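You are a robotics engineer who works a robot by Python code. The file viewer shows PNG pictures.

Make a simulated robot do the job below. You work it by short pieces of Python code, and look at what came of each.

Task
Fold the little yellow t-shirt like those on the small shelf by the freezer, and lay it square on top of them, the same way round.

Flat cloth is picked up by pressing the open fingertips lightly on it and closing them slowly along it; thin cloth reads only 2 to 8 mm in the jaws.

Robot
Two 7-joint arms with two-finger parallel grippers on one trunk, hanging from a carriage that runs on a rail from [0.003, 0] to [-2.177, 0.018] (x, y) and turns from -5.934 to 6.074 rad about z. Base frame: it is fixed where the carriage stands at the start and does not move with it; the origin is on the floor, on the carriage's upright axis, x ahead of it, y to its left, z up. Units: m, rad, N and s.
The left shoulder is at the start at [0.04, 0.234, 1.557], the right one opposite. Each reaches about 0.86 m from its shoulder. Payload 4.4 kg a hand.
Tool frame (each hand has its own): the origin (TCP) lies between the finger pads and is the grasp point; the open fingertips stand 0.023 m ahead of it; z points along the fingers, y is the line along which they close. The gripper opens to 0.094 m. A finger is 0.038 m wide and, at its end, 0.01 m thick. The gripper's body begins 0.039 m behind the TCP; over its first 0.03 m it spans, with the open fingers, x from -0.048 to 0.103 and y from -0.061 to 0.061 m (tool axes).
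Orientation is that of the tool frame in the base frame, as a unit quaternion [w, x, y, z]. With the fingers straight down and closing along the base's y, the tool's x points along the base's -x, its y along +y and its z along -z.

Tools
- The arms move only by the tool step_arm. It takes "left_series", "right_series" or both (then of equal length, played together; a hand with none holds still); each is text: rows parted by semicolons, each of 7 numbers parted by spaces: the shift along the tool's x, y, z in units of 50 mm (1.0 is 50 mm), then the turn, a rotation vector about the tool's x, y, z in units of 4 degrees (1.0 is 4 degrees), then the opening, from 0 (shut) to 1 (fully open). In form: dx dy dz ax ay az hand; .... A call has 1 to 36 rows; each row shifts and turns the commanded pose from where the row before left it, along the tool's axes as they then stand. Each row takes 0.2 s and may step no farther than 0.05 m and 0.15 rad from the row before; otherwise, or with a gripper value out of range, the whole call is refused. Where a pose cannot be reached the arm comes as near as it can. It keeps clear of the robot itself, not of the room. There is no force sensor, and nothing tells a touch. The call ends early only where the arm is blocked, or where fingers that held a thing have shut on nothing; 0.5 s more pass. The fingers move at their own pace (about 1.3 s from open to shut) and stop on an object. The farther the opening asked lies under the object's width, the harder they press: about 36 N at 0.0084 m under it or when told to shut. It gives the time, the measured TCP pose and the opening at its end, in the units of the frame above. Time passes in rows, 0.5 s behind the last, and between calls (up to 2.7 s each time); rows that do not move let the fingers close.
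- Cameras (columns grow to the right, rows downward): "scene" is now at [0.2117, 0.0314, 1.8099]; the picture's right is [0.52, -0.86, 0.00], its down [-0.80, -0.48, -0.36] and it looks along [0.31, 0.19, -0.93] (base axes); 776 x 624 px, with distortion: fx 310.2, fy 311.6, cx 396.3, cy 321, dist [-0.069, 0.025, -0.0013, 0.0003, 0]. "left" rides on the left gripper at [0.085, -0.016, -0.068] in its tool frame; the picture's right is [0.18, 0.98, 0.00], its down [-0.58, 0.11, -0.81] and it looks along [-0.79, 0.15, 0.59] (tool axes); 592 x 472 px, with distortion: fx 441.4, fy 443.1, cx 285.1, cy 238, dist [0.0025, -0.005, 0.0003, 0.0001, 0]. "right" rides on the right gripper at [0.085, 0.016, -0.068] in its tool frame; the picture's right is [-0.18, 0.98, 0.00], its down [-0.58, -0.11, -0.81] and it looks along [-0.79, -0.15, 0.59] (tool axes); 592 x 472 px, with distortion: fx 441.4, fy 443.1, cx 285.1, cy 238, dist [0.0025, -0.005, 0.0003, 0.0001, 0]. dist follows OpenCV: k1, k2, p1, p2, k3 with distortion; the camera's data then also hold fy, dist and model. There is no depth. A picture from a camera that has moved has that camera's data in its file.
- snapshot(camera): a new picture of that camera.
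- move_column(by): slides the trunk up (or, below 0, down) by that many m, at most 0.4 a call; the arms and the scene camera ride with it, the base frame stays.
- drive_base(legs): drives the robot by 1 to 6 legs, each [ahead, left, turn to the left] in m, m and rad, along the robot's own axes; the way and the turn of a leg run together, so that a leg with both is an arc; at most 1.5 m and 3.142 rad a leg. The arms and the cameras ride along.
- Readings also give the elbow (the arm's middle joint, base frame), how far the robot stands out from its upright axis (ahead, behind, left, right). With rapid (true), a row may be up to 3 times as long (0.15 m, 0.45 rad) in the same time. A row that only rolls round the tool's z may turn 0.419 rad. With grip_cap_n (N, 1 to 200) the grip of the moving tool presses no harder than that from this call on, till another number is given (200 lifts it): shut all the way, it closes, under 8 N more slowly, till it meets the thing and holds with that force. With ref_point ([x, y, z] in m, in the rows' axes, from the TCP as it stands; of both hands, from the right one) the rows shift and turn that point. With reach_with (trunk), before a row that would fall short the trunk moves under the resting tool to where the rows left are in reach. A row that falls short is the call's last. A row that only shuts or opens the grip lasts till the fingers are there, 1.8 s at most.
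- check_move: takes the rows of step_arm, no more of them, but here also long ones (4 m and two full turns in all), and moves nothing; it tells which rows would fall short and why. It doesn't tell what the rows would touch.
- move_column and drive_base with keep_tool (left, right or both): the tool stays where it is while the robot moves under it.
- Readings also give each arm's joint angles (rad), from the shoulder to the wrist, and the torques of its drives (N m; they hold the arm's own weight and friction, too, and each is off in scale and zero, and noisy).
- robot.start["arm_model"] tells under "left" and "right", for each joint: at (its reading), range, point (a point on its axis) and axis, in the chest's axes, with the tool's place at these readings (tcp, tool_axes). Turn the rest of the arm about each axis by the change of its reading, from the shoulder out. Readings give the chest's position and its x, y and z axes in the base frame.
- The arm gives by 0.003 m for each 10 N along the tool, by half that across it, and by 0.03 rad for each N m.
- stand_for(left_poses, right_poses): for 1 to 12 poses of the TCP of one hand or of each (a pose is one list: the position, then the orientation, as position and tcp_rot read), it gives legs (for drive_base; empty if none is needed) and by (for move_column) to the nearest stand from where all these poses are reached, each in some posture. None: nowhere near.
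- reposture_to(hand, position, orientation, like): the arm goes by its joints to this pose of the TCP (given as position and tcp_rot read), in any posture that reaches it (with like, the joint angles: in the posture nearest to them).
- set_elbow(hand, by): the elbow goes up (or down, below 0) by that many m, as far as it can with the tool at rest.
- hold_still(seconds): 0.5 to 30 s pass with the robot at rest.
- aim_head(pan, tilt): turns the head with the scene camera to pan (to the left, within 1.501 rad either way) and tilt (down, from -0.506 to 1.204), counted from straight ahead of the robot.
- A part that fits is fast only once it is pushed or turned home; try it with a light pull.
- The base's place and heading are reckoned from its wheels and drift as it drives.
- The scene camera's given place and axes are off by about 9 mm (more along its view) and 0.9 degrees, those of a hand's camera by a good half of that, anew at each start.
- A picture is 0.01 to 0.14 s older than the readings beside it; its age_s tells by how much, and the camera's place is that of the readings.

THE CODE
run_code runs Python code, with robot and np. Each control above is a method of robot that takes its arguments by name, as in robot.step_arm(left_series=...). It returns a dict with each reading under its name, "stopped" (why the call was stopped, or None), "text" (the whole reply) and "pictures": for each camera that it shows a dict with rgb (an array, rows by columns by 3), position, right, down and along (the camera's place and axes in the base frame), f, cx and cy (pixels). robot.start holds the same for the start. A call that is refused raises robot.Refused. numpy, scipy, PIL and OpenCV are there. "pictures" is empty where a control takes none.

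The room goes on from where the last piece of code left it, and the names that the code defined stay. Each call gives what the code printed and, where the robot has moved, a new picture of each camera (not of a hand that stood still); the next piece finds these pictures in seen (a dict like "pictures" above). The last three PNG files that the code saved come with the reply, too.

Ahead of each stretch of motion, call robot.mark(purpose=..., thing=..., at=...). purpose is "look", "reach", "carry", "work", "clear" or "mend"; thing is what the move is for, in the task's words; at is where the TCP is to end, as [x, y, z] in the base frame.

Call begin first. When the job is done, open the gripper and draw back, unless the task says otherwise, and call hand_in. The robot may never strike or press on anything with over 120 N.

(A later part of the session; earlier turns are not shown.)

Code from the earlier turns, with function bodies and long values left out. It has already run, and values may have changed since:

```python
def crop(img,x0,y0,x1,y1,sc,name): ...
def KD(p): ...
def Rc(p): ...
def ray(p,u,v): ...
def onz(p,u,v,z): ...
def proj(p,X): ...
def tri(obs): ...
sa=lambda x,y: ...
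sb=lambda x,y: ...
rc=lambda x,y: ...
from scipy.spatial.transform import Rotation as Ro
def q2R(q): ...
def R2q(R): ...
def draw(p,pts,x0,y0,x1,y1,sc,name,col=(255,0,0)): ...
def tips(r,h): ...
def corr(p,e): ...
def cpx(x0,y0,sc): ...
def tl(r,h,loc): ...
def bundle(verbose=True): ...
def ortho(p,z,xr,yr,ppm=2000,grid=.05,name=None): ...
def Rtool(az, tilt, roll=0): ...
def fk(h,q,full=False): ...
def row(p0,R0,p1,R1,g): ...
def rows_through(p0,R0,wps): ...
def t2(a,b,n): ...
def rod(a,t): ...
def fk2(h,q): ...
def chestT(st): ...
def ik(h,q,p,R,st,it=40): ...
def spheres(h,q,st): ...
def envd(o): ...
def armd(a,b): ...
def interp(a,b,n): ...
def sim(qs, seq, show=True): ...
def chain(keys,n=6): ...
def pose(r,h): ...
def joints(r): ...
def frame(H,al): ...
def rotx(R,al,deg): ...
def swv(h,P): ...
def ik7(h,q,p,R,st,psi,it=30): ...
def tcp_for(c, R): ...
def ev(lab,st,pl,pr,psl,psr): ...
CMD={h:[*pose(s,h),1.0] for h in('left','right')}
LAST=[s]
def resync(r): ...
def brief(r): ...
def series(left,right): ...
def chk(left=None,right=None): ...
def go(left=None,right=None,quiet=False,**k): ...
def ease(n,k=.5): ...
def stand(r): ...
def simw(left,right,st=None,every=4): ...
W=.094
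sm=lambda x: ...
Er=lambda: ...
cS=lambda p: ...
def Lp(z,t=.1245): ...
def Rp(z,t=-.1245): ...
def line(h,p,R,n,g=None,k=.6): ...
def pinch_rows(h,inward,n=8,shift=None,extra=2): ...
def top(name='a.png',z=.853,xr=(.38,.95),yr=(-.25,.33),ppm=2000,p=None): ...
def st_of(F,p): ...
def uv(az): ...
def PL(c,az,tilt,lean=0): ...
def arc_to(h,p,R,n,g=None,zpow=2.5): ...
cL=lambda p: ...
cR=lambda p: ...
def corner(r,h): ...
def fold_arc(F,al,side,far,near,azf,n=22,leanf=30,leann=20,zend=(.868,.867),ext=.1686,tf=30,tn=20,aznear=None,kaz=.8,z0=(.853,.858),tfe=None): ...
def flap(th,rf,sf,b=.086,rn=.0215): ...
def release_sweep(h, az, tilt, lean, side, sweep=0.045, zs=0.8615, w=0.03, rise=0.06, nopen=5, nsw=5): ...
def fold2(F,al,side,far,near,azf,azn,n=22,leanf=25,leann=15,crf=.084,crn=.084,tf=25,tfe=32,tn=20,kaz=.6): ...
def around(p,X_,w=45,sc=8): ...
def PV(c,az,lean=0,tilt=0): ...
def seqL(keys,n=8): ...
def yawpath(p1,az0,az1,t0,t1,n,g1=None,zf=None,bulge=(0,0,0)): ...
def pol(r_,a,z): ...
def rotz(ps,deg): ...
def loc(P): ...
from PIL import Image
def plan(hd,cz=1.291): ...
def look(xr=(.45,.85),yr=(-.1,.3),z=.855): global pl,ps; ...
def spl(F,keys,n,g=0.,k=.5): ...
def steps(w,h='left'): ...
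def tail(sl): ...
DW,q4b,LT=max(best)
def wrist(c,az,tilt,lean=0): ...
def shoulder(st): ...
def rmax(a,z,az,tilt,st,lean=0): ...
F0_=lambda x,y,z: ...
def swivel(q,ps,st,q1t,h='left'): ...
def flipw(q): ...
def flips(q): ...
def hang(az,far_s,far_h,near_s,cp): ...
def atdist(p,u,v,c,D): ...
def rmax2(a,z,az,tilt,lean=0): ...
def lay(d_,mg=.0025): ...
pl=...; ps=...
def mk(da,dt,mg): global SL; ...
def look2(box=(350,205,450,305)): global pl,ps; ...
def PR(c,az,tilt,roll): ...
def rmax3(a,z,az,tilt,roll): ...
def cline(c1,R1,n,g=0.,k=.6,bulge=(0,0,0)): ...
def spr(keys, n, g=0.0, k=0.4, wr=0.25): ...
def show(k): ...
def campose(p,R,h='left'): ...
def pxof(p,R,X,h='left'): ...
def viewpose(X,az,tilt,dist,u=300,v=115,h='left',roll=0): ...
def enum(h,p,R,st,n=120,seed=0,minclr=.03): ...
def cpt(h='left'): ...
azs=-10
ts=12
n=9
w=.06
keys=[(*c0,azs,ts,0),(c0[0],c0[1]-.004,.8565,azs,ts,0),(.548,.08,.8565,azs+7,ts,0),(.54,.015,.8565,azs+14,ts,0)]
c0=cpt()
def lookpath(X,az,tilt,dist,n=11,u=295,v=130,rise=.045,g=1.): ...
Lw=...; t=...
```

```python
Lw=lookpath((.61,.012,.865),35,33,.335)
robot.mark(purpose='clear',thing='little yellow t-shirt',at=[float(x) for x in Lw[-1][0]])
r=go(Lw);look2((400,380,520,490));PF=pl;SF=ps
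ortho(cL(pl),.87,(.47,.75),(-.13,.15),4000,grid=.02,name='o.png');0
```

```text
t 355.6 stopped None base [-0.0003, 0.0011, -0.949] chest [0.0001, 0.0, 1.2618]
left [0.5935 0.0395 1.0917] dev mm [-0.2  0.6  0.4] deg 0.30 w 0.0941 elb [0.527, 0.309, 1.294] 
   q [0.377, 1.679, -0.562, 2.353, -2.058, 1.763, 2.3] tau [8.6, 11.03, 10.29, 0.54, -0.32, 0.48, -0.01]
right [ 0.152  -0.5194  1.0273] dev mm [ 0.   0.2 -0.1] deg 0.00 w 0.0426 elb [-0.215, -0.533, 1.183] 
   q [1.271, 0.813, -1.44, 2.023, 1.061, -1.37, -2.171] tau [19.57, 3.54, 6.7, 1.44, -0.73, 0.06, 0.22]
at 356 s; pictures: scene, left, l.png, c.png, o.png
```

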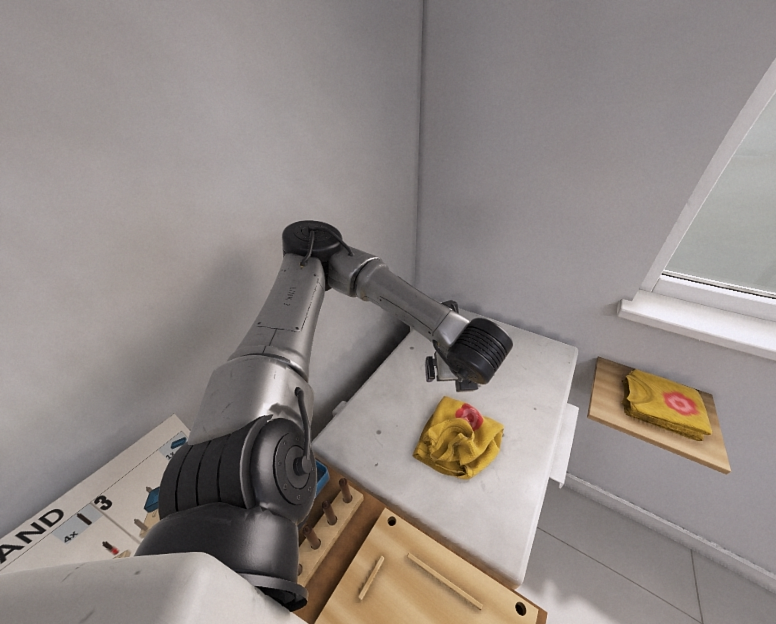

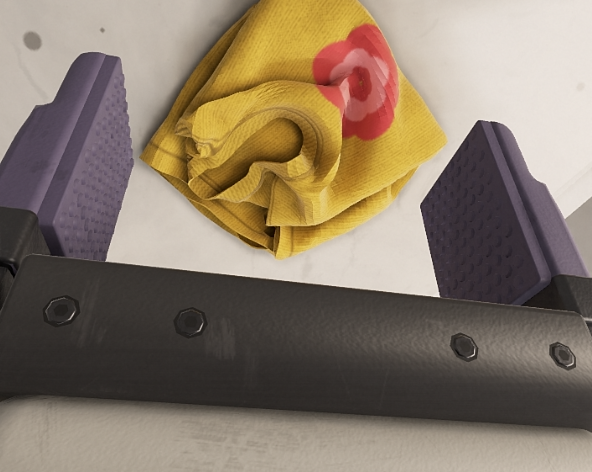

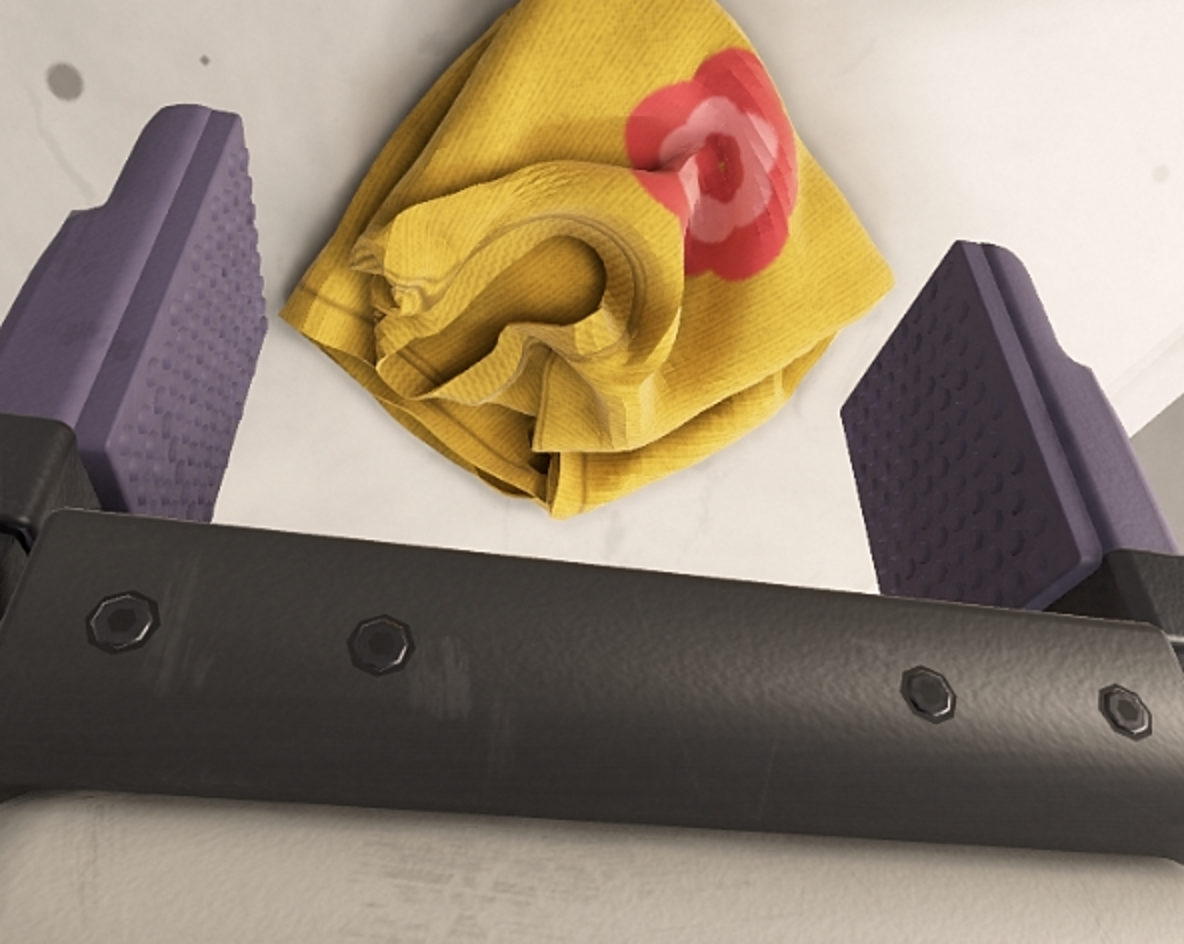

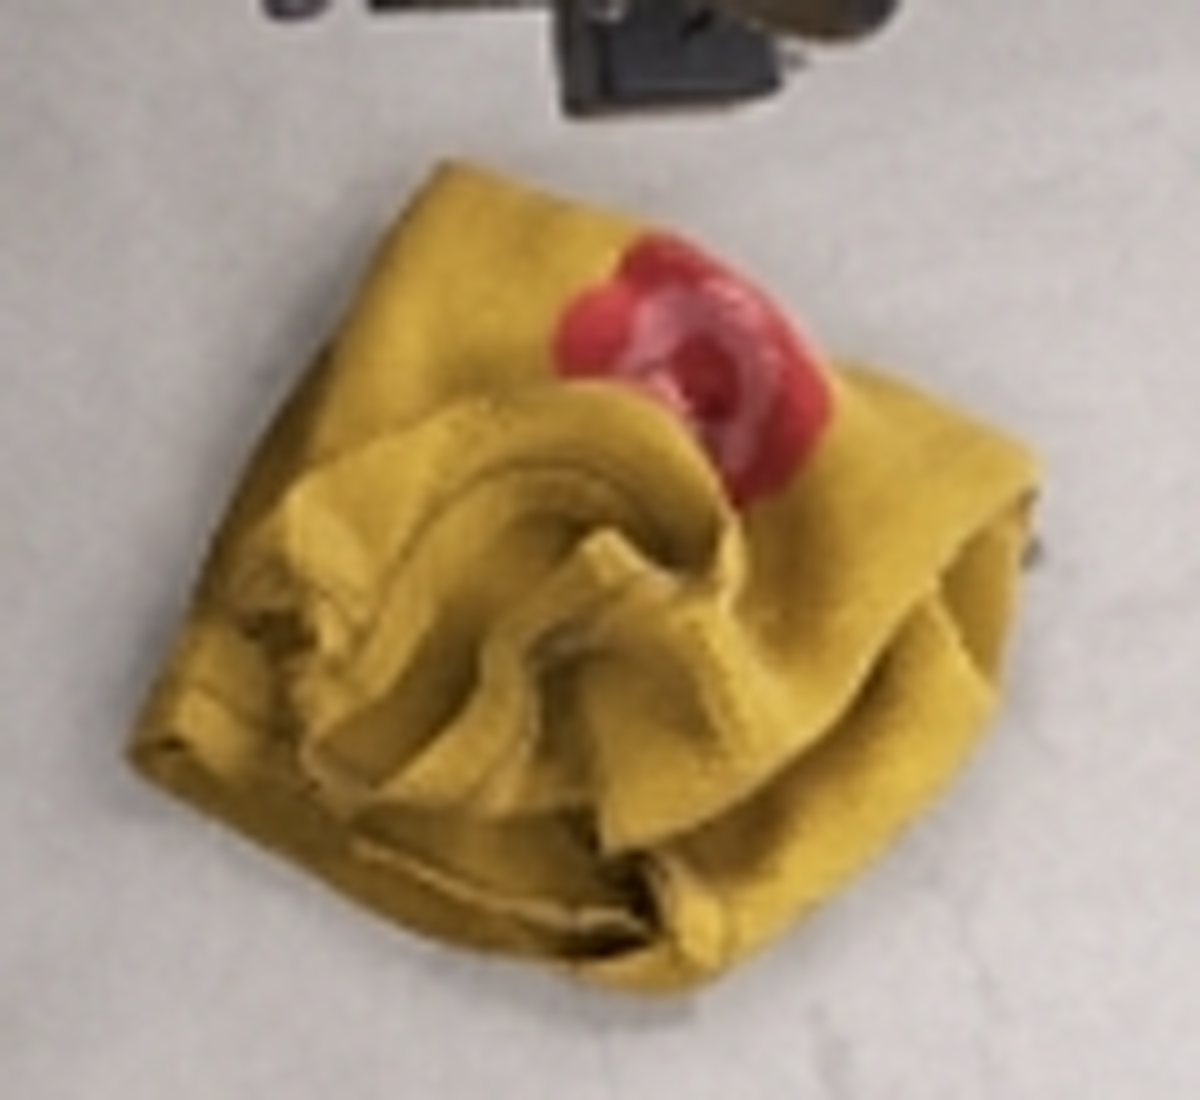

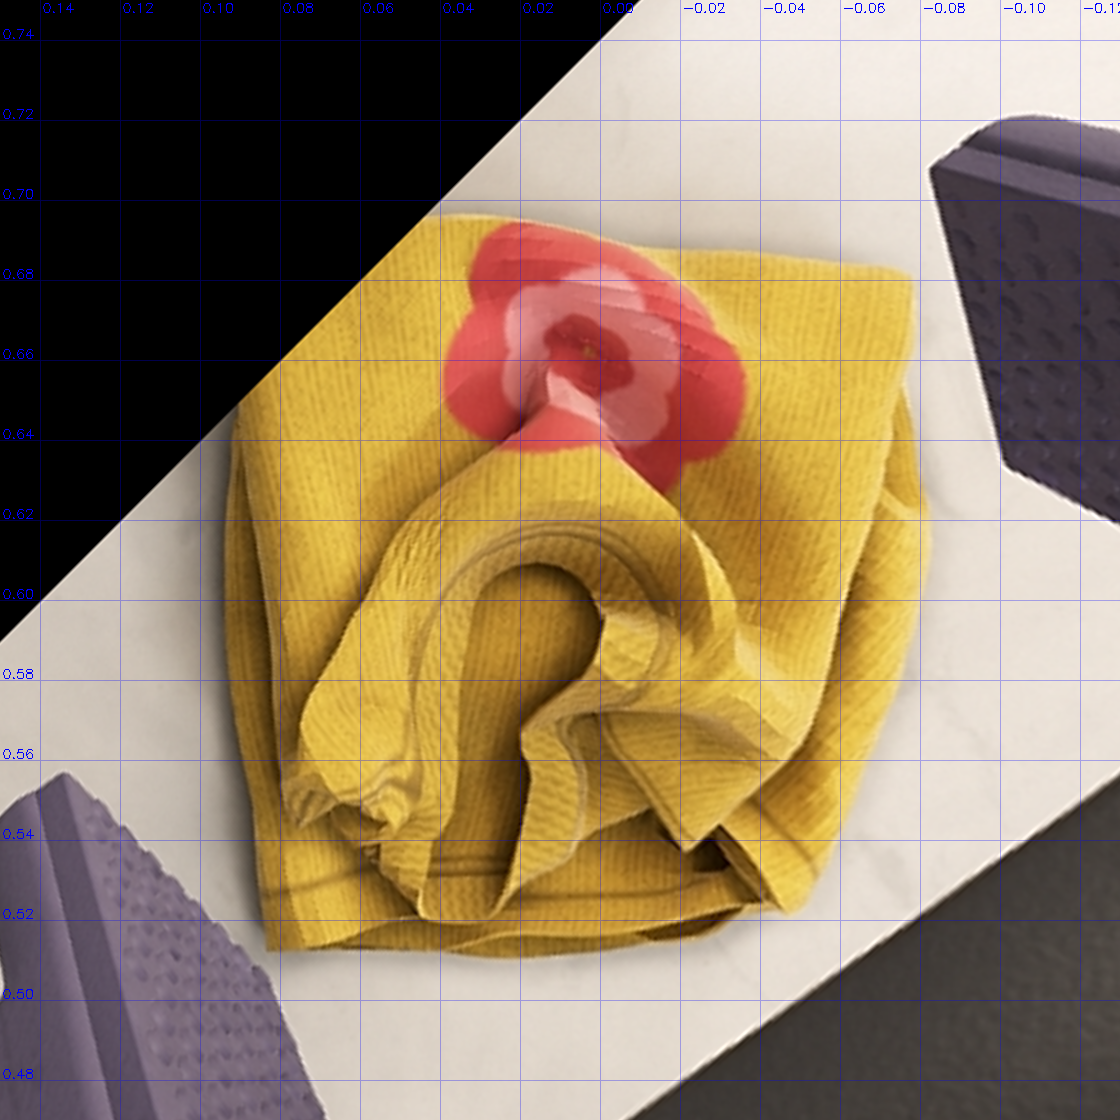

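```python
def brief_enum(h,pp,st_,n=100,minclr=.02):
    s_=enum(h,*pp,st_,n=n,minclr=minclr);seen_=[];o=[]
    for x in sorted(s_,key=lambda x:-x[0]):
        k_=(np.sign(x[1][0]),np.sign(x[1][2]),round(x[2][1]/.1),round(x[2][2]/.1))
        if k_ not in seen_ and x[0]>.08: seen_.append(k_);o.append(x)
    return o
for st_ in((-32,1.26),(-25,1.26),(-25,1.36),(-15,1.36)):
    print(st_)
    for x in brief_enum('left',PL((.54,.075,.866),0,15,-15),st_)[:6]: print('  L',x)
    for x in brief_enum('right',PL((.535,-.03,.866),10,25,15),st_,n=50)[:2]: print('  R',x)
```

```text
(-32, 1.26)
  R (0.19, [1.11, -0.22, -1.62, 1.1, -2.07, 0.92, 0.72], [0.24, -0.3, 1.1], 'table', 0.112)
  R (0.17, [0.93, -0.23, -1.35, 1.1, -2.3, 1.08, 0.58], [0.22, -0.28, 1.05], 'table', 0.093)
(-25, 1.26)
  R (0.34, [1.12, -0.07, -1.62, 1.24, -2.13, 0.93, 0.85], [0.26, -0.32, 1.1], 'table', 0.111)
  R (0.33, [0.97, -0.08, -1.39, 1.24, -2.29, 1.07, 0.72], [0.24, -0.31, 1.05], 'table', 0.101)
(-25, 1.36)
  L (0.41, [1.27, 0.92, -2.15, 1.76, -2.45, 0.6, 1.88], [0.47, 0.35, 1.27], 'wall', 0.023)
  R (0.26, [0.96, -0.15, -1.62, 0.96, -2.17, 0.77, 0.68], [0.24, -0.28, 1.15], 'table', 0.112)
  R (0.2, [0.7, -0.2, -1.11, 0.96, -2.53, 0.98, 0.41], [0.2, -0.24, 1.09], 'table', 0.11)
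(-15, 1.36)
  L (0.39, [1.32, 0.68, -2.18, 1.63, 0.85, -0.58, -1.4], [0.44, 0.35, 1.27], 'wall', 0.025)
  R (0.48, [0.97, 0.08, -1.62, 1.17, -2.27, 0.79, 0.9], [0.28, -0.31, 1.15], 'table', 0.11)
  R (0.46, [1.1, 0.06, -1.84, 1.17, -2.17, 0.67, 1.03], [0.3, -0.31, 1.18], 'table', 0.108)
at 356 s; pictures: none, as the robot has not moved
```

```python
def en2(h,pp,st_,n=160,minclr=.03,mm=.03):
    s_=enum(h,*pp,st_,n=n,minclr=minclr);seen_=[];o=[]
    for x in sorted(s_,key=lambda x:-x[0]):
        k_=(np.sign(x[1][0]),np.sign(x[1][2]),round(x[2][1]/.05),round(x[2][2]/.08))
        if k_ not in seen_ and x[0]>mm: seen_.append(k_);o.append(x)
    return sorted(o,key=lambda x:(-x[2][1]))
for st_ in ((-34,1.26),(-34,1.33)):
  for lean in(0,-12):
    print(st_,lean)
    for x in en2('left',PL((.54,.075,.866),0,8,lean),st_)[:9]: print('  L',x)
```

```text
(-34, 1.26) 0
  L (0.34, [1.56, 1.13, -2.22, 2.02, -2.07, 1.0, 1.68], [0.5, 0.34, 1.24], 'wall', 0.034)
  L (0.11, [1.72, 1.05, -2.45, 2.02, -2.05, 0.89, 1.75], [0.51, 0.32, 1.27], 'wall', 0.056)
  L (0.09, [1.74, -0.31, 2.47, 2.02, -1.1, -0.7, 1.83], [0.41, -0.11, 1.3], 'pegs', 0.125)
(-34, 1.26) -12
  L (0.05, [1.76, -0.16, 2.52, 2.04, -1.03, -0.86, 1.65], [0.45, -0.07, 1.31], 'pegs', 0.115)
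  L (0.1, [1.72, -0.21, 2.46, 2.04, 2.12, 0.93, -1.45], [0.44, -0.08, 1.29], 'pegs', 0.114)
(-34, 1.33) 0
  L (0.63, [1.14, 1.1, -1.88, 1.88, 0.94, -1.0, -1.51], [0.49, 0.34, 1.24], 'wall', 0.035)
  L (0.63, [1.1, 1.1, -1.83, 1.88, -2.2, 1.02, 1.62], [0.48, 0.34, 1.23], 'wall', 0.032)
  L (0.43, [1.33, 1.06, -2.14, 1.88, -2.18, 0.91, 1.72], [0.5, 0.32, 1.26], 'wall', 0.054)
  L (0.05, [0.29, -0.35, 0.75, 1.88, -0.44, -1.7, 2.9], [0.21, 0.01, 0.99], 'table', 0.031)
  L (0.1, [1.55, -0.3, 2.46, 1.88, -0.98, -0.7, 1.82], [0.41, -0.11, 1.3], 'pegs', 0.125)
(-34, 1.33) -12
  L (0.33, [1.38, 1.12, -2.24, 1.89, -2.25, 0.63, 1.76], [0.49, 0.34, 1.28], 'wall', 0.031)
  L (0.12, [1.53, 1.06, -2.45, 1.89, -2.29, 0.55, 1.88], [0.51, 0.32, 1.3], 'wall', 0.053)
  L (0.05, [0.34, -0.36, 0.9, 1.89, -0.25, -1.75, 2.82], [0.22, 0.01, 1.0], 'table', 0.035)
  L (0.05, [1.57, -0.17, 2.52, 1.89, -0.91, -0.88, 1.65], [0.45, -0.07, 1.3], 'pegs', 0.115)
  L (0.11, [1.53, -0.22, 2.45, 1.89, -0.91, -0.94, 1.71], [0.43, -0.09, 1.29], 'pegs', 0.114)
at 356 s; pictures: none, as the robot has not moved
```

```python
r=LAST[0];resync(r);p_,R_=pose(r,'left')
seq=[('z%.2f'%z,(-54.4,z),(p_,R_),None) for z in np.linspace(1.28,1.42,4)]+[('h%d'%h,(h,1.42),(p_,R_),None) for h in range(-50,-9,5)]
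q,o=sim(joints(r),seq)
def worst_elbow(p,R,st_):
    sh=shoulder(st_);wv=p-R[:,2]*LT;d=wv-sh;L=np.linalg.norm(d);u=d/L
    a,b=.36,.345;s=(a*a-b*b+L*L)/(2*L);e=np.sqrt(max(a*a-s*s,0))+.01
    return round(sh[1]+s*u[1]+e*np.sqrt(1-u[1]**2),3)
print([worst_elbow(p_,R_,(h,1.42)) for h in range(-54,-9,5)],worst_elbow(p_,R_,(-54.4,1.26)))
```

```text
z1.28   err 0.000 0.000 arms 0.345 L wall 0.069 R table 0.273 elb [0.53 0.31 1.3 ] [-0.21 -0.53  1.2 ] [ 0.4  1.7 -0.6  2.3 -2.1  1.7  2.3] [ 1.3  0.8 -1.4  2.   1.1 -1.4 -2.2]
z1.33   err 0.000 0.000 arms 0.345 L wall 0.075 R table 0.306 elb [0.53 0.3  1.32] [-0.21 -0.53  1.25] [ 0.3  1.6 -0.7  2.3 -2.2  1.7  2.4] [ 1.3  0.8 -1.4  2.   1.1 -1.4 -2.2]
z1.37   err 0.000 0.000 arms 0.345 L wall 0.080 R table 0.340 elb [0.54 0.29 1.34] [-0.21 -0.53  1.29] [ 0.2  1.5 -0.7  2.3 -2.3  1.7  2.4] [ 1.3  0.8 -1.4  2.   1.1 -1.4 -2.2]
z1.42   err 0.000 0.000 arms 0.345 L wall 0.086 R table 0.373 elb [0.53 0.29 1.36] [-0.21 -0.53  1.34] [ 0.2  1.4 -0.8  2.2 -2.4  1.6  2.4] [ 1.3  0.8 -1.4  2.   1.1 -1.4 -2.2]
h-50    err 0.000 0.000 arms 0.345 L wall 0.070 R table 0.364 elb [0.51 0.31 1.31] [-0.17 -0.55  1.34] [ 0.3  1.3 -0.7  2.1 -2.5  1.7  2.3] [ 1.3  0.8 -1.4  2.   1.1 -1.4 -2.2]
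h-45    err 0.000 0.000 arms 0.345 L wall 0.063 R table 0.352 elb [0.49 0.31 1.27] [-0.12 -0.56  1.34] [ 0.4  1.1 -0.8  2.1 -2.6  1.8  2.1] [ 1.3  0.8 -1.4  2.   1.1 -1.4 -2.2]
h-40    err 0.000 0.000 arms 0.345 L wall 0.064 R table 0.339 elb [0.47 0.31 1.24] [-0.08 -0.57  1.34] [ 0.5  1.  -0.8  2.  -2.6  1.9  2. ] [ 1.3  0.8 -1.4  2.   1.1 -1.4 -2.2]
h-35    err 0.000 0.000 arms 0.345 L wall 0.067 R table 0.324 elb [0.45 0.31 1.22] [-0.03 -0.57  1.34] [ 0.6  0.9 -0.9  2.  -2.7  1.9  1.9] [ 1.3  0.8 -1.4  2.   1.1 -1.4 -2.2]
h-30    err 0.000 0.000 arms 0.310 L wall 0.071 R table 0.309 elb [0.44 0.3  1.21] [ 0.02 -0.57  1.34] [ 0.7  0.8 -0.9  1.9 -2.7  1.9  1.9] [ 1.3  0.8 -1.4  2.   1.1 -1.4 -2.2]
h-25    err 0.000 0.000 arms 0.269 L wall 0.076 R table 0.295 elb [0.42 0.3  1.2 ] [ 0.07 -0.57  1.34] [ 0.7  0.7 -1.   1.8 -2.8  1.9  1.8] [ 1.3  0.8 -1.4  2.   1.1 -1.4 -2.2]
h-20    err 0.000 0.000 arms 0.226 L wall 0.081 R table 0.285 elb [0.41 0.29 1.2 ] [ 0.12 -0.56  1.34] [ 0.8  0.6 -1.   1.8 -2.8  1.9  1.8] [ 1.3  0.8 -1.4  2.   1.1 -1.4 -2.2]
h-15    err 0.000 0.000 arms 0.184 L wall 0.088 R table 0.281 elb [0.39 0.29 1.2 ] [ 0.17 -0.55  1.34] [ 0.8  0.5 -1.1  1.7 -2.8  1.9  1.7] [ 1.3  0.8 -1.4  2.   1.1 -1.4 -2.2]
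h-10    err 0.000 0.000 arms 0.141 L wall 0.094 R table 0.283 elb [0.38 0.28 1.2 ] [ 0.22 -0.53  1.34] [ 0.9  0.4 -1.1  1.6 -2.8  1.8  1.7] [ 1.3  0.8 -1.4  2.   1.1 -1.4 -2.2]
[np.float64(0.334), np.float64(0.335), np.float64(0.335), np.float64(0.335), np.float64(0.334), np.float64(0.332), np.float64(0.329), np.float64(0.326), np.float64(0.321)] 0.342
at 356 s; pictures: none, as the robot has not moved
```

```python
ph,Rh=PR((.60,.035,.975),2,14,0)
seq=[('z%.2f'%z,(-54.4,z),(ph,Rh),None) for z in np.linspace(1.26,1.42,3)]+[('h%d'%h,(h,1.42),(ph,Rh),None) for h in range(-50,-9,10)]
Lw=line('left',ph,Rh,7,g=.05/W);t=chk(Lw);q=simw(Lw,None,every=6);q,o=sim(q,seq)
we=[worst_elbow(ph,Rh,(h,1.42)) for h in range(-54,-9,5)];print(we)
if 'every row' in t and max(we)<.345:
    robot.mark(purpose='mend',thing='shoulders of the yellow t-shirt',at=[.555,.07,.89])
    r=go(Lw)
    r=robot.move_column(by=float(1.42-r['chest position'][2]),keep_tool='left');LAST[0]=r;brief(r);resync(r)
    if not r['stopped']:
        r=robot.drive_base(legs=[[0,0,float(np.radians(44))]],keep_tool='left');LAST[0]=r;brief(r);resync(r)
        r=robot.aim_head(pan=.15,tilt=1.1);LAST[0]=r
```

```text
check: every row is in reach
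0       err 0.000 0.000 arms 0.345 L wall 0.064 R table 0.262 elb [0.53 0.31 1.3 ] [-0.21 -0.53  1.18] [ 0.4  1.7 -0.6  2.3 -2.1  1.7  2.3] [ 1.3  0.8 -1.4  2.   1.1 -1.4 -2.2]
6       err 0.000 0.000 arms 0.345 L wall 0.059 R table 0.262 elb [0.52 0.32 1.32] [-0.21 -0.53  1.18] [ 0.3  1.8 -0.8  2.2 -2.   1.1  1.7] [ 1.3  0.8 -1.4  2.   1.1 -1.4 -2.2]
worst [0. 0.] [0.3447 0.0587 0.2616]
z1.26   err 0.000 0.000 arms 0.345 L wall 0.059 R table 0.261 elb [0.52 0.32 1.32] [-0.21 -0.53  1.18] [ 0.3  1.8 -0.8  2.2 -2.   1.1  1.7] [ 1.3  0.8 -1.4  2.   1.1 -1.4 -2.2]
z1.34   err 0.000 0.000 arms 0.345 L wall 0.070 R table 0.316 elb [0.53 0.3  1.34] [-0.21 -0.53  1.26] [ 0.2  1.6 -0.9  2.1 -2.2  1.   1.7] [ 1.3  0.8 -1.4  2.   1.1 -1.4 -2.2]
z1.42   err 0.000 0.000 arms 0.345 L wall 0.082 R table 0.373 elb [0.53 0.29 1.36] [-0.21 -0.53  1.34] [ 0.2  1.4 -0.9  1.9 -2.3  1.   1.7] [ 1.3  0.8 -1.4  2.   1.1 -1.4 -2.2]
h-50    err 0.000 0.000 arms 0.345 L wall 0.062 R table 0.364 elb [0.51 0.31 1.32] [-0.17 -0.55  1.34] [ 0.3  1.3 -0.9  1.9 -2.3  1.1  1.6] [ 1.3  0.8 -1.4  2.   1.1 -1.4 -2.2]
h-40    err 0.000 0.000 arms 0.345 L wall 0.045 R table 0.339 elb [0.46 0.33 1.25] [-0.08 -0.57  1.34] [ 0.4  1.1 -0.9  1.8 -2.4  1.3  1.4] [ 1.3  0.8 -1.4  2.   1.1 -1.4 -2.2]
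h-30    err 0.000 0.000 arms 0.345 L wall 0.052 R table 0.309 elb [0.43 0.32 1.21] [ 0.02 -0.57  1.34] [ 0.6  0.8 -0.9  1.7 -2.4  1.4  1.2] [ 1.3  0.8 -1.4  2.   1.1 -1.4 -2.2]
h-20    err 0.000 0.000 arms 0.294 L wall 0.068 R table 0.285 elb [0.4  0.31 1.19] [ 0.12 -0.56  1.34] [ 0.7  0.6 -1.   1.5 -2.5  1.4  1.1] [ 1.3  0.8 -1.4  2.   1.1 -1.4 -2.2]
h-10    err 0.000 0.000 arms 0.209 L wall 0.088 R table 0.283 elb [0.37 0.29 1.19] [ 0.22 -0.53  1.34] [ 0.8  0.4 -1.1  1.3 -2.5  1.4  1. ] [ 1.3  0.8 -1.4  2.   1.1 -1.4 -2.2]
[np.float64(0.345), np.float64(0.348), np.float64(0.348), np.float64(0.348), np.float64(0.346), np.float64(0.343), np.float64(0.339), np.float64(0.333), np.float64(0.326)]
at 356 s; pictures: scene
```

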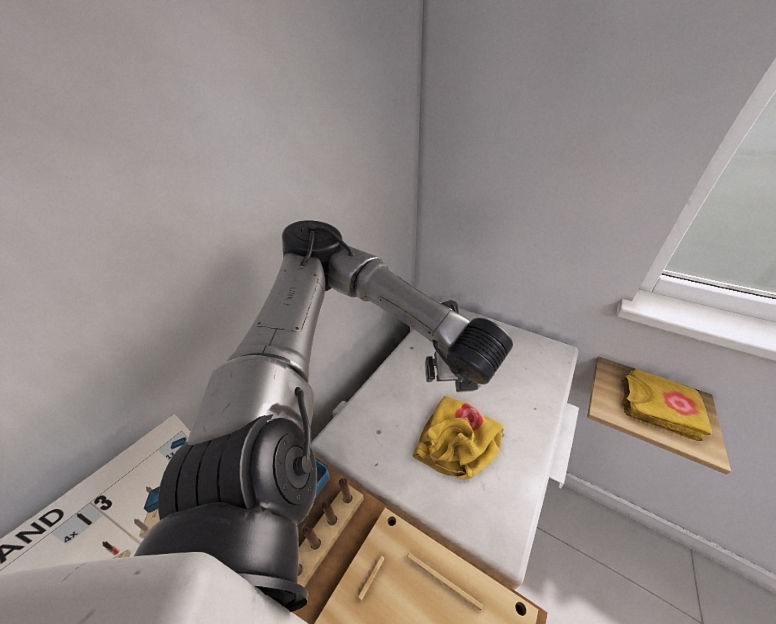

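```python
ph,Rh=PR((.61,.025,.945),2,12,0)
Lw=line('left',ph,Rh,8,g=.05/W);t=chk(Lw)
we=[worst_elbow(ph,Rh,(h,1.42)) for h in range(-54,-9,5)];print(we)
if 'every row' in t and max(we)<.345:
    robot.mark(purpose='mend',thing='shoulders of the yellow t-shirt',at=[.555,.07,.89])
    r=go(Lw);look2((400,380,520,490));PG=pl
    r=robot.move_column(by=float(1.42-r['chest position'][2]),keep_tool='left');LAST[0]=r;brief(r);resync(r)
    if not r['stopped']:
        r=robot.drive_base(legs=[[0,0,float(np.radians(44))]],keep_tool='left');LAST[0]=r;brief(r);resync(r)
        r=robot.aim_head(pan=.15,tilt=1.1);LAST[0]=r
```

```text
check: every row is in reach
[np.float64(0.326), np.float64(0.328), np.float64(0.328), np.float64(0.327), np.float64(0.325), np.float64(0.321), np.float64(0.316), np.float64(0.308), np.float64(0.299)]
t 357.6 stopped None base [-0.0003, 0.0011, -0.949] chest [-0.0001, -0.0001, 1.2618]
left [0.6234 0.0246 0.9704] dev mm [-0.4 -0.9 -1. ] deg 0.22 w 0.0501 elb [0.529, 0.307, 1.281] 
   q [0.272, 1.663, -0.763, 2.093, -1.977, 1.098, 1.607] tau [9.73, 13.36, 10.73, 1.18, -0.18, -0.05, 0.0]
right [ 0.1518 -0.5196  1.0273] dev mm [-0.2 -0.2  0. ] deg 0.00 w 0.0426 elb [-0.215, -0.533, 1.183] 
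   q [1.271, 0.813, -1.44, 2.023, 1.061, -1.37, -2.171] tau [19.42, 4.0, 6.78, 1.6, -0.77, 0.13, 0.2]
t 360.5 stopped None base [-0.0003, 0.001, -0.949] chest [-0.0001, -0.0001, 1.4194]
left [0.6233 0.0249 0.9698] dev mm [-0.5 -0.6 -1.6] deg 0.22 w 0.0501 elb [0.528, 0.283, 1.317] 
   q [0.148, 1.346, -0.836, 1.813, -2.265, 0.988, 1.616] tau [10.19, 13.1, 10.03, 3.25, -0.08, 0.15, 0.01]
right [ 0.1518 -0.5194  1.1848] dev mm [ -0.2   0.  157.5] deg 0.00 w 0.0426 elb [-0.215, -0.533, 1.341] 
   q [1.272, 0.813, -1.442, 2.023, 1.061, -1.37, -2.171] tau [20.39, 4.5, 7.13, 1.62, -0.64, 0.07, 0.17]
t 367.0 stopped None base [-0.0042, 0.0023, -0.185] chest [-0.0, -0.0001, 1.4194]
left [0.6239 0.021  0.9708] dev mm [ 0.6 -3.9  1. ] deg 0.42 w 0.0501 elb [0.374, 0.258, 1.184] 
   q [0.829, 0.314, -1.086, 1.169, -2.456, 1.346, 0.965] tau [29.24, 0.29, 8.43, 6.64, -0.21, -0.05, -0.02]
right [ 0.4685 -0.2709  1.1856] dev mm [316.7 248.5   0.8] deg 43.54 w 0.0426 elb [0.213, -0.534, 1.341] 
   q [1.274, 0.813, -1.442, 2.023, 1.063, -1.37, -2.171] tau [19.59, 4.52, 6.71, 1.61, -0.76, 0.13, 0.21]
at 369 s; pictures: scene, right, left, l.png, c.png
```

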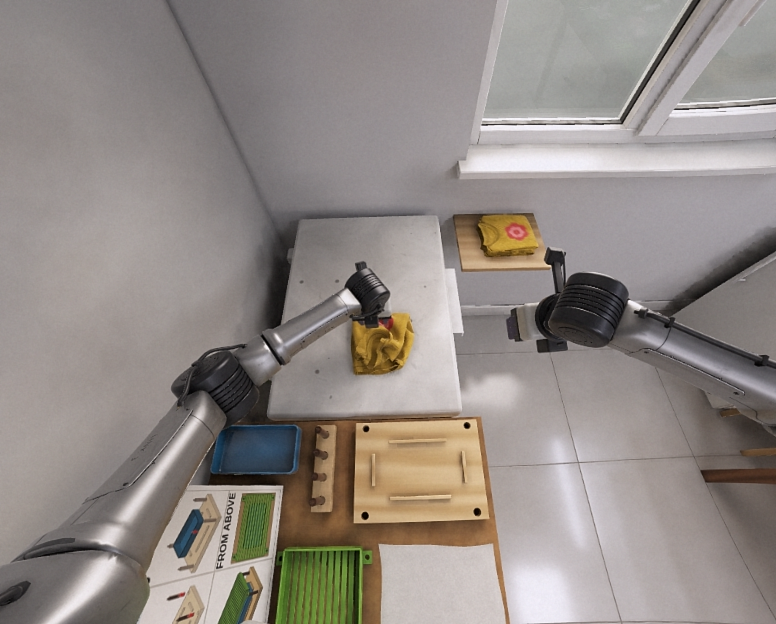

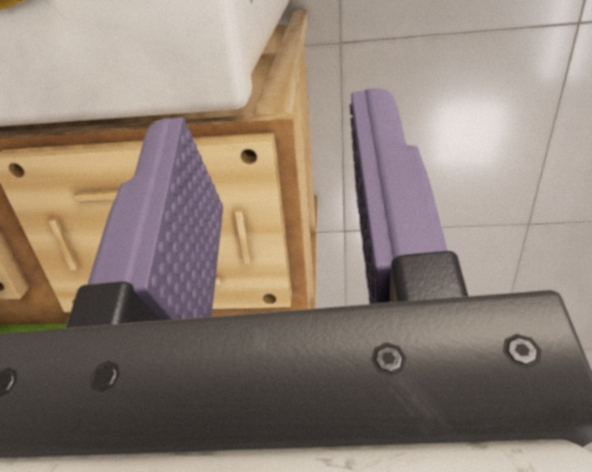

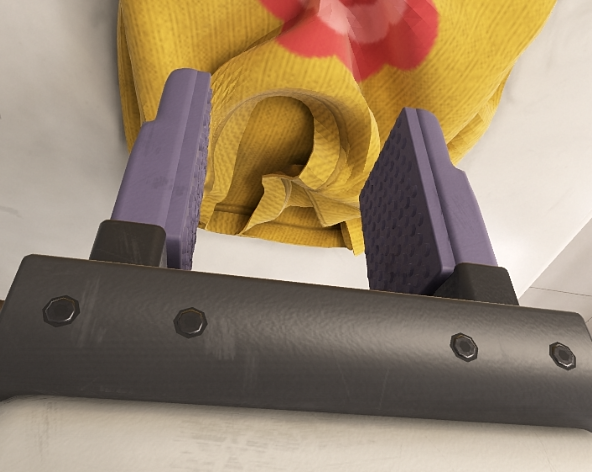

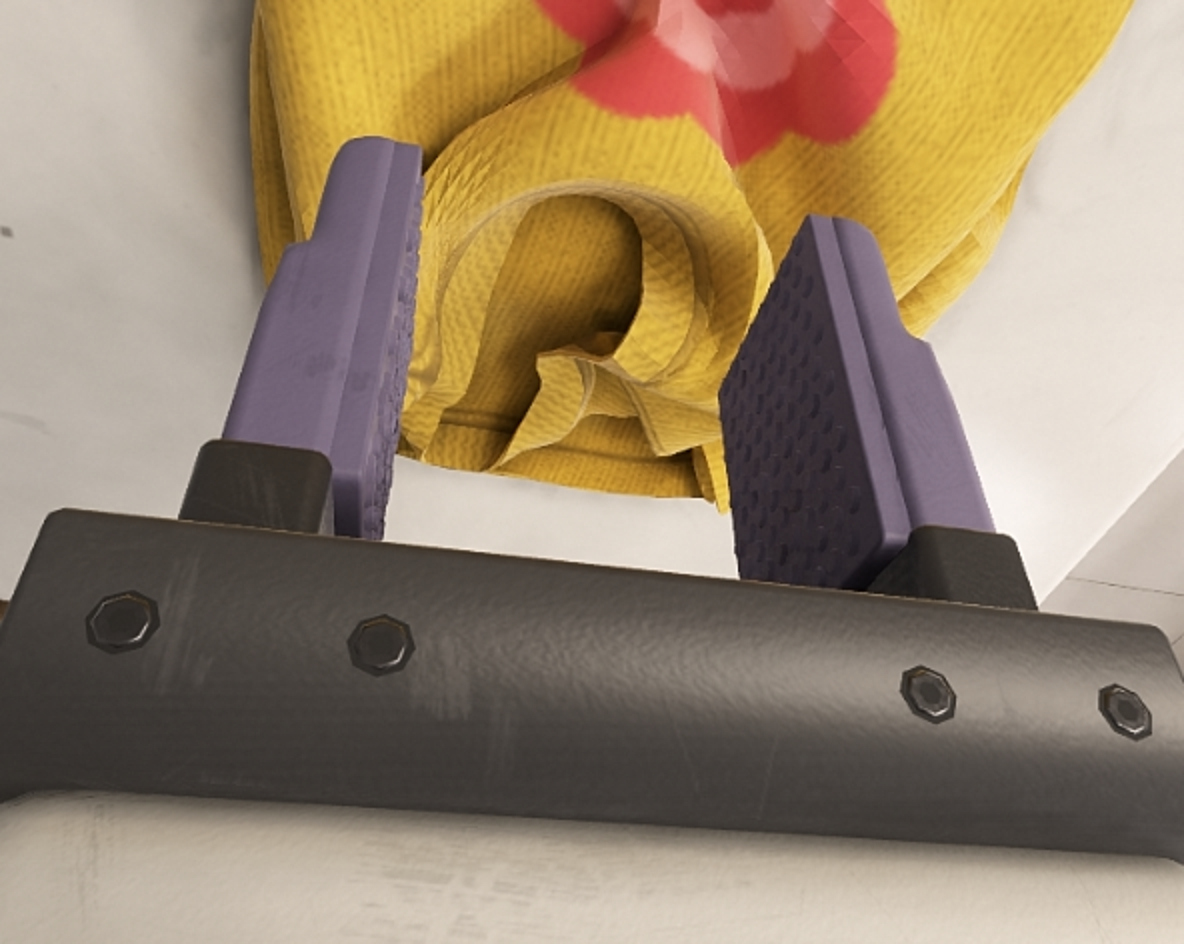

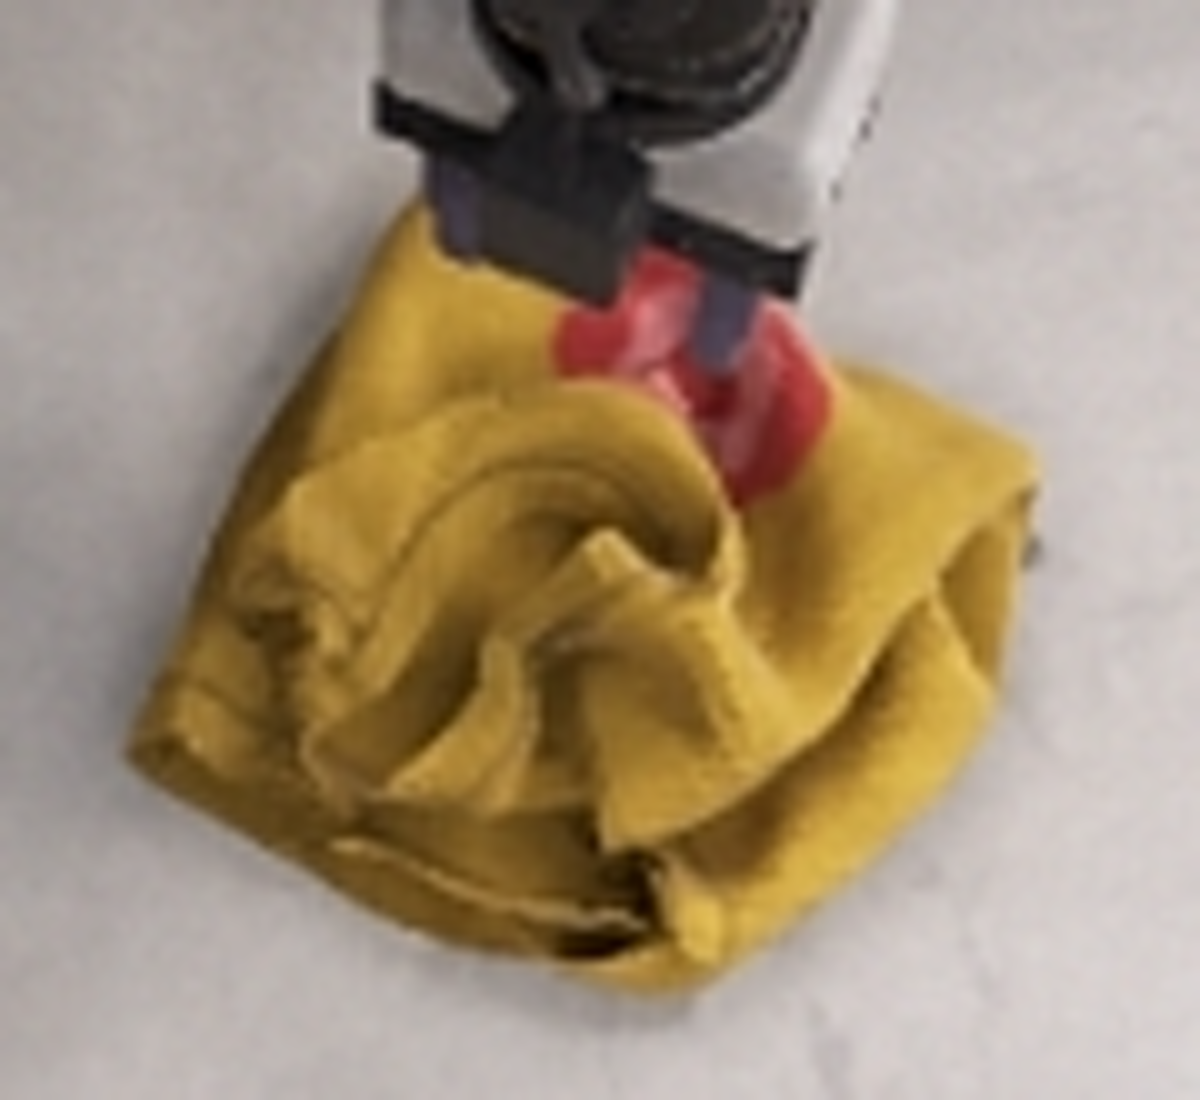

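```python
def PQ(c,azc,tx,ty):
    # c: middle of the fingertip plane; azc: azimuth of the camera side; fingers tipped by tx toward +x, ty toward +y (deg)
    R=Ro.from_rotvec(np.radians([ty,-tx,0])).as_matrix()@Rtool(azc,0,180)
    return np.array(c,float)-R[:,2]*.023,R
def tip(h): return CMD[h][0]+CMD[h][1][:,2]*.023
r=LAST[0];resync(r)
print(CMD['right'][1].round(2))
pL=PQ((.565,.082,.925),0,8,-10);pR=PQ((.53,-.065,.93),-85,14,14)
print(pL[1].round(2),pR[1].round(2))
Lw=line('left',*pL,16,g=.04/W);Rw=arc_to('right',*pR,16,g=.05/W,zpow=1.5)
print(steps(Lw),steps(Rw,'right'));t=chk(Lw,Rw);q=simw(Lw,Rw,every=5);print(worst_elbow(*pL,stand(r)))
```

```text
[[ 0.94  0.06  0.35]
 [ 0.06 -1.    0.03]
 [ 0.35 -0.   -0.94]]
[[ 0.99 -0.01  0.14]
 [ 0.01 -0.98 -0.17]
 [ 0.14  0.17 -0.98]] [[ 0.11 -0.96  0.24]
 [-0.97 -0.06  0.24]
 [-0.22 -0.26 -0.94]]
(np.float64(0.0077), 0.016) (np.float64(0.0293), 0.139)
check: every row is in reach
0       err 0.000 0.000 arms 0.216 L wall 0.113 R table 0.281 elb [0.37 0.26 1.18] [ 0.22 -0.53  1.34] [ 0.8  0.3 -1.1  1.2 -2.5  1.3  1. ] [ 1.3  0.8 -1.4  2.   1.1 -1.4 -2.1]
5       err 0.000 0.000 arms 0.164 L wall 0.082 R table 0.247 elb [0.36 0.29 1.17] [ 0.25 -0.48  1.3 ] [ 0.8  0.4 -1.1  1.3 -2.4  1.3  1. ] [ 1.2  0.6 -1.4  1.9  1.  -1.4 -1.6]
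10      err 0.000 0.000 arms 0.113 L wall 0.044 R table 0.169 elb [0.34 0.33 1.17] [ 0.26 -0.4   1.21] [ 0.7  0.5 -1.   1.4 -2.4  1.3  0.9] [ 0.9  0.4 -1.3  1.6  0.9 -1.3 -1.1]
15      err 0.000 0.000 arms 0.081 L wall 0.021 R table 0.108 elb [0.32 0.35 1.16] [ 0.26 -0.33  1.16] [ 0.6  0.6 -1.   1.5 -2.3  1.2  0.9] [ 0.8  0.2 -1.3  1.3  0.8 -1.1 -0.8]
worst [0.0001 0.0001] [0.0812 0.0213 0.1076]
0.383
at 369 s; pictures: scene
```

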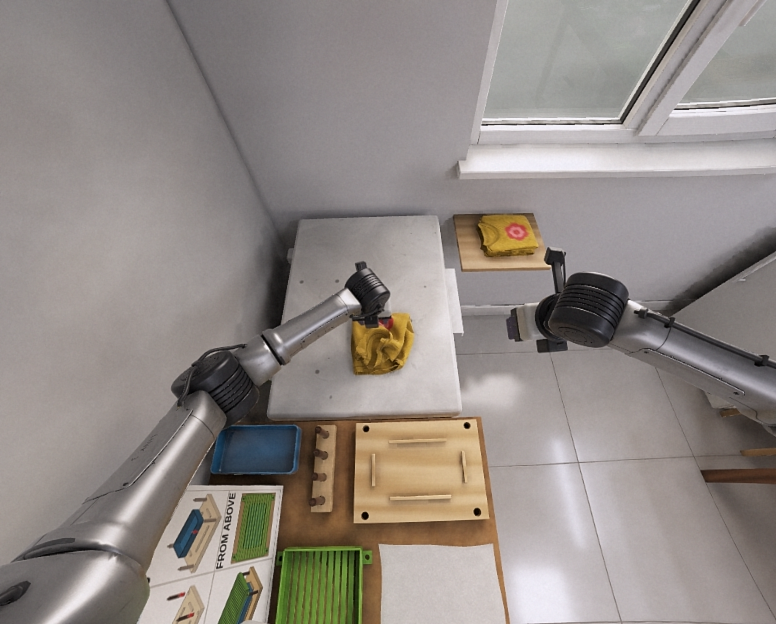

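```python
pL=PQ((.567,.078,.915),0,0,0);pR=PQ((.53,-.068,.93),-85,14,18)
Lw=line('left',*pL,16,g=.04/W);Rw=arc_to('right',*pR,16,g=.05/W,zpow=1.5)
print(steps(Lw),steps(Rw,'right'));t=chk(Lw,Rw);q=simw(Lw,Rw,every=5);we=worst_elbow(*pL,stand(r));print(we)
def look3(box=(335,295,435,395),sc=11):
    global pl,pr,ps
    pl=robot.snapshot(camera='left')['pictures']['left'];Image.fromarray(pl['rgb']).resize((1184,944)).save('l.png')
    pr=robot.snapshot(camera='right')['pictures']['right'];Image.fromarray(pr['rgb']).resize((1184,944)).save('r.png')
    ps=robot.snapshot(camera='scene')['pictures']['scene'];crop(ps['rgb'],*box,sc,'c.png')
if 'every row' in t and we<.352:
    look3();PH=pl;SH=ps
    r=go(Lw,Rw);look3();PI=pl;RI=pr;SI=ps
```

```text
(np.float64(0.0073), 0.017) (np.float64(0.0291), 0.141)
check: every row is in reach
0       err 0.000 0.000 arms 0.216 L wall 0.115 R table 0.281 elb [0.37 0.26 1.18] [ 0.22 -0.53  1.34] [ 0.8  0.3 -1.1  1.2 -2.5  1.3  1. ] [ 1.3  0.8 -1.4  2.   1.1 -1.4 -2.1]
5       err 0.000 0.000 arms 0.159 L wall 0.098 R table 0.247 elb [0.37 0.28 1.18] [ 0.25 -0.49  1.3 ] [ 0.8  0.4 -1.1  1.2 -2.4  1.4  0.9] [ 1.2  0.6 -1.4  1.9  1.1 -1.4 -1.7]
10      err 0.000 0.000 arms 0.095 L wall 0.077 R table 0.168 elb [0.35 0.3  1.17] [ 0.26 -0.41  1.21] [ 0.8  0.4 -1.1  1.3 -2.3  1.4  0.9] [ 0.9  0.4 -1.3  1.6  0.9 -1.2 -1.1]
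15      err 0.000 0.000 arms 0.074 L wall 0.064 R table 0.106 elb [0.35 0.31 1.17] [ 0.25 -0.34  1.16] [ 0.7  0.4 -1.1  1.3 -2.3  1.4  0.9] [ 0.8  0.2 -1.3  1.3  0.9 -1.  -0.9]
worst [0.0001 0.0001] [0.0739 0.064  0.1065]
0.339
t 372.6 stopped None base [-0.0042, 0.0023, -0.187] chest [-0.0, -0.0001, 1.4194]
left [0.5668 0.078  0.9379] dev mm [-0.2  0.  -0.1] deg 0.16 w 0.0409 elb [0.348, 0.311, 1.1689] 
   q [0.73, 0.445, -1.068, 1.292, -2.3, 1.422, 0.894] tau [25.44, 1.63, 8.73, 6.74, -0.02, 0.01, -0.02]
right [ 0.5235 -0.0748  0.951 ] dev mm [-1.   0.2 -0.2] deg 0.35 w 0.0484 elb [0.248, -0.341, 1.161] 
   q [0.777, 0.223, -1.255, 1.302, 0.848, -1.061, -0.862] tau [20.89, -0.11, 4.45, 5.27, -0.45, 0.17, 0.23]
at 373 s; pictures: scene, right, left, l.png, r.png, c.png
```

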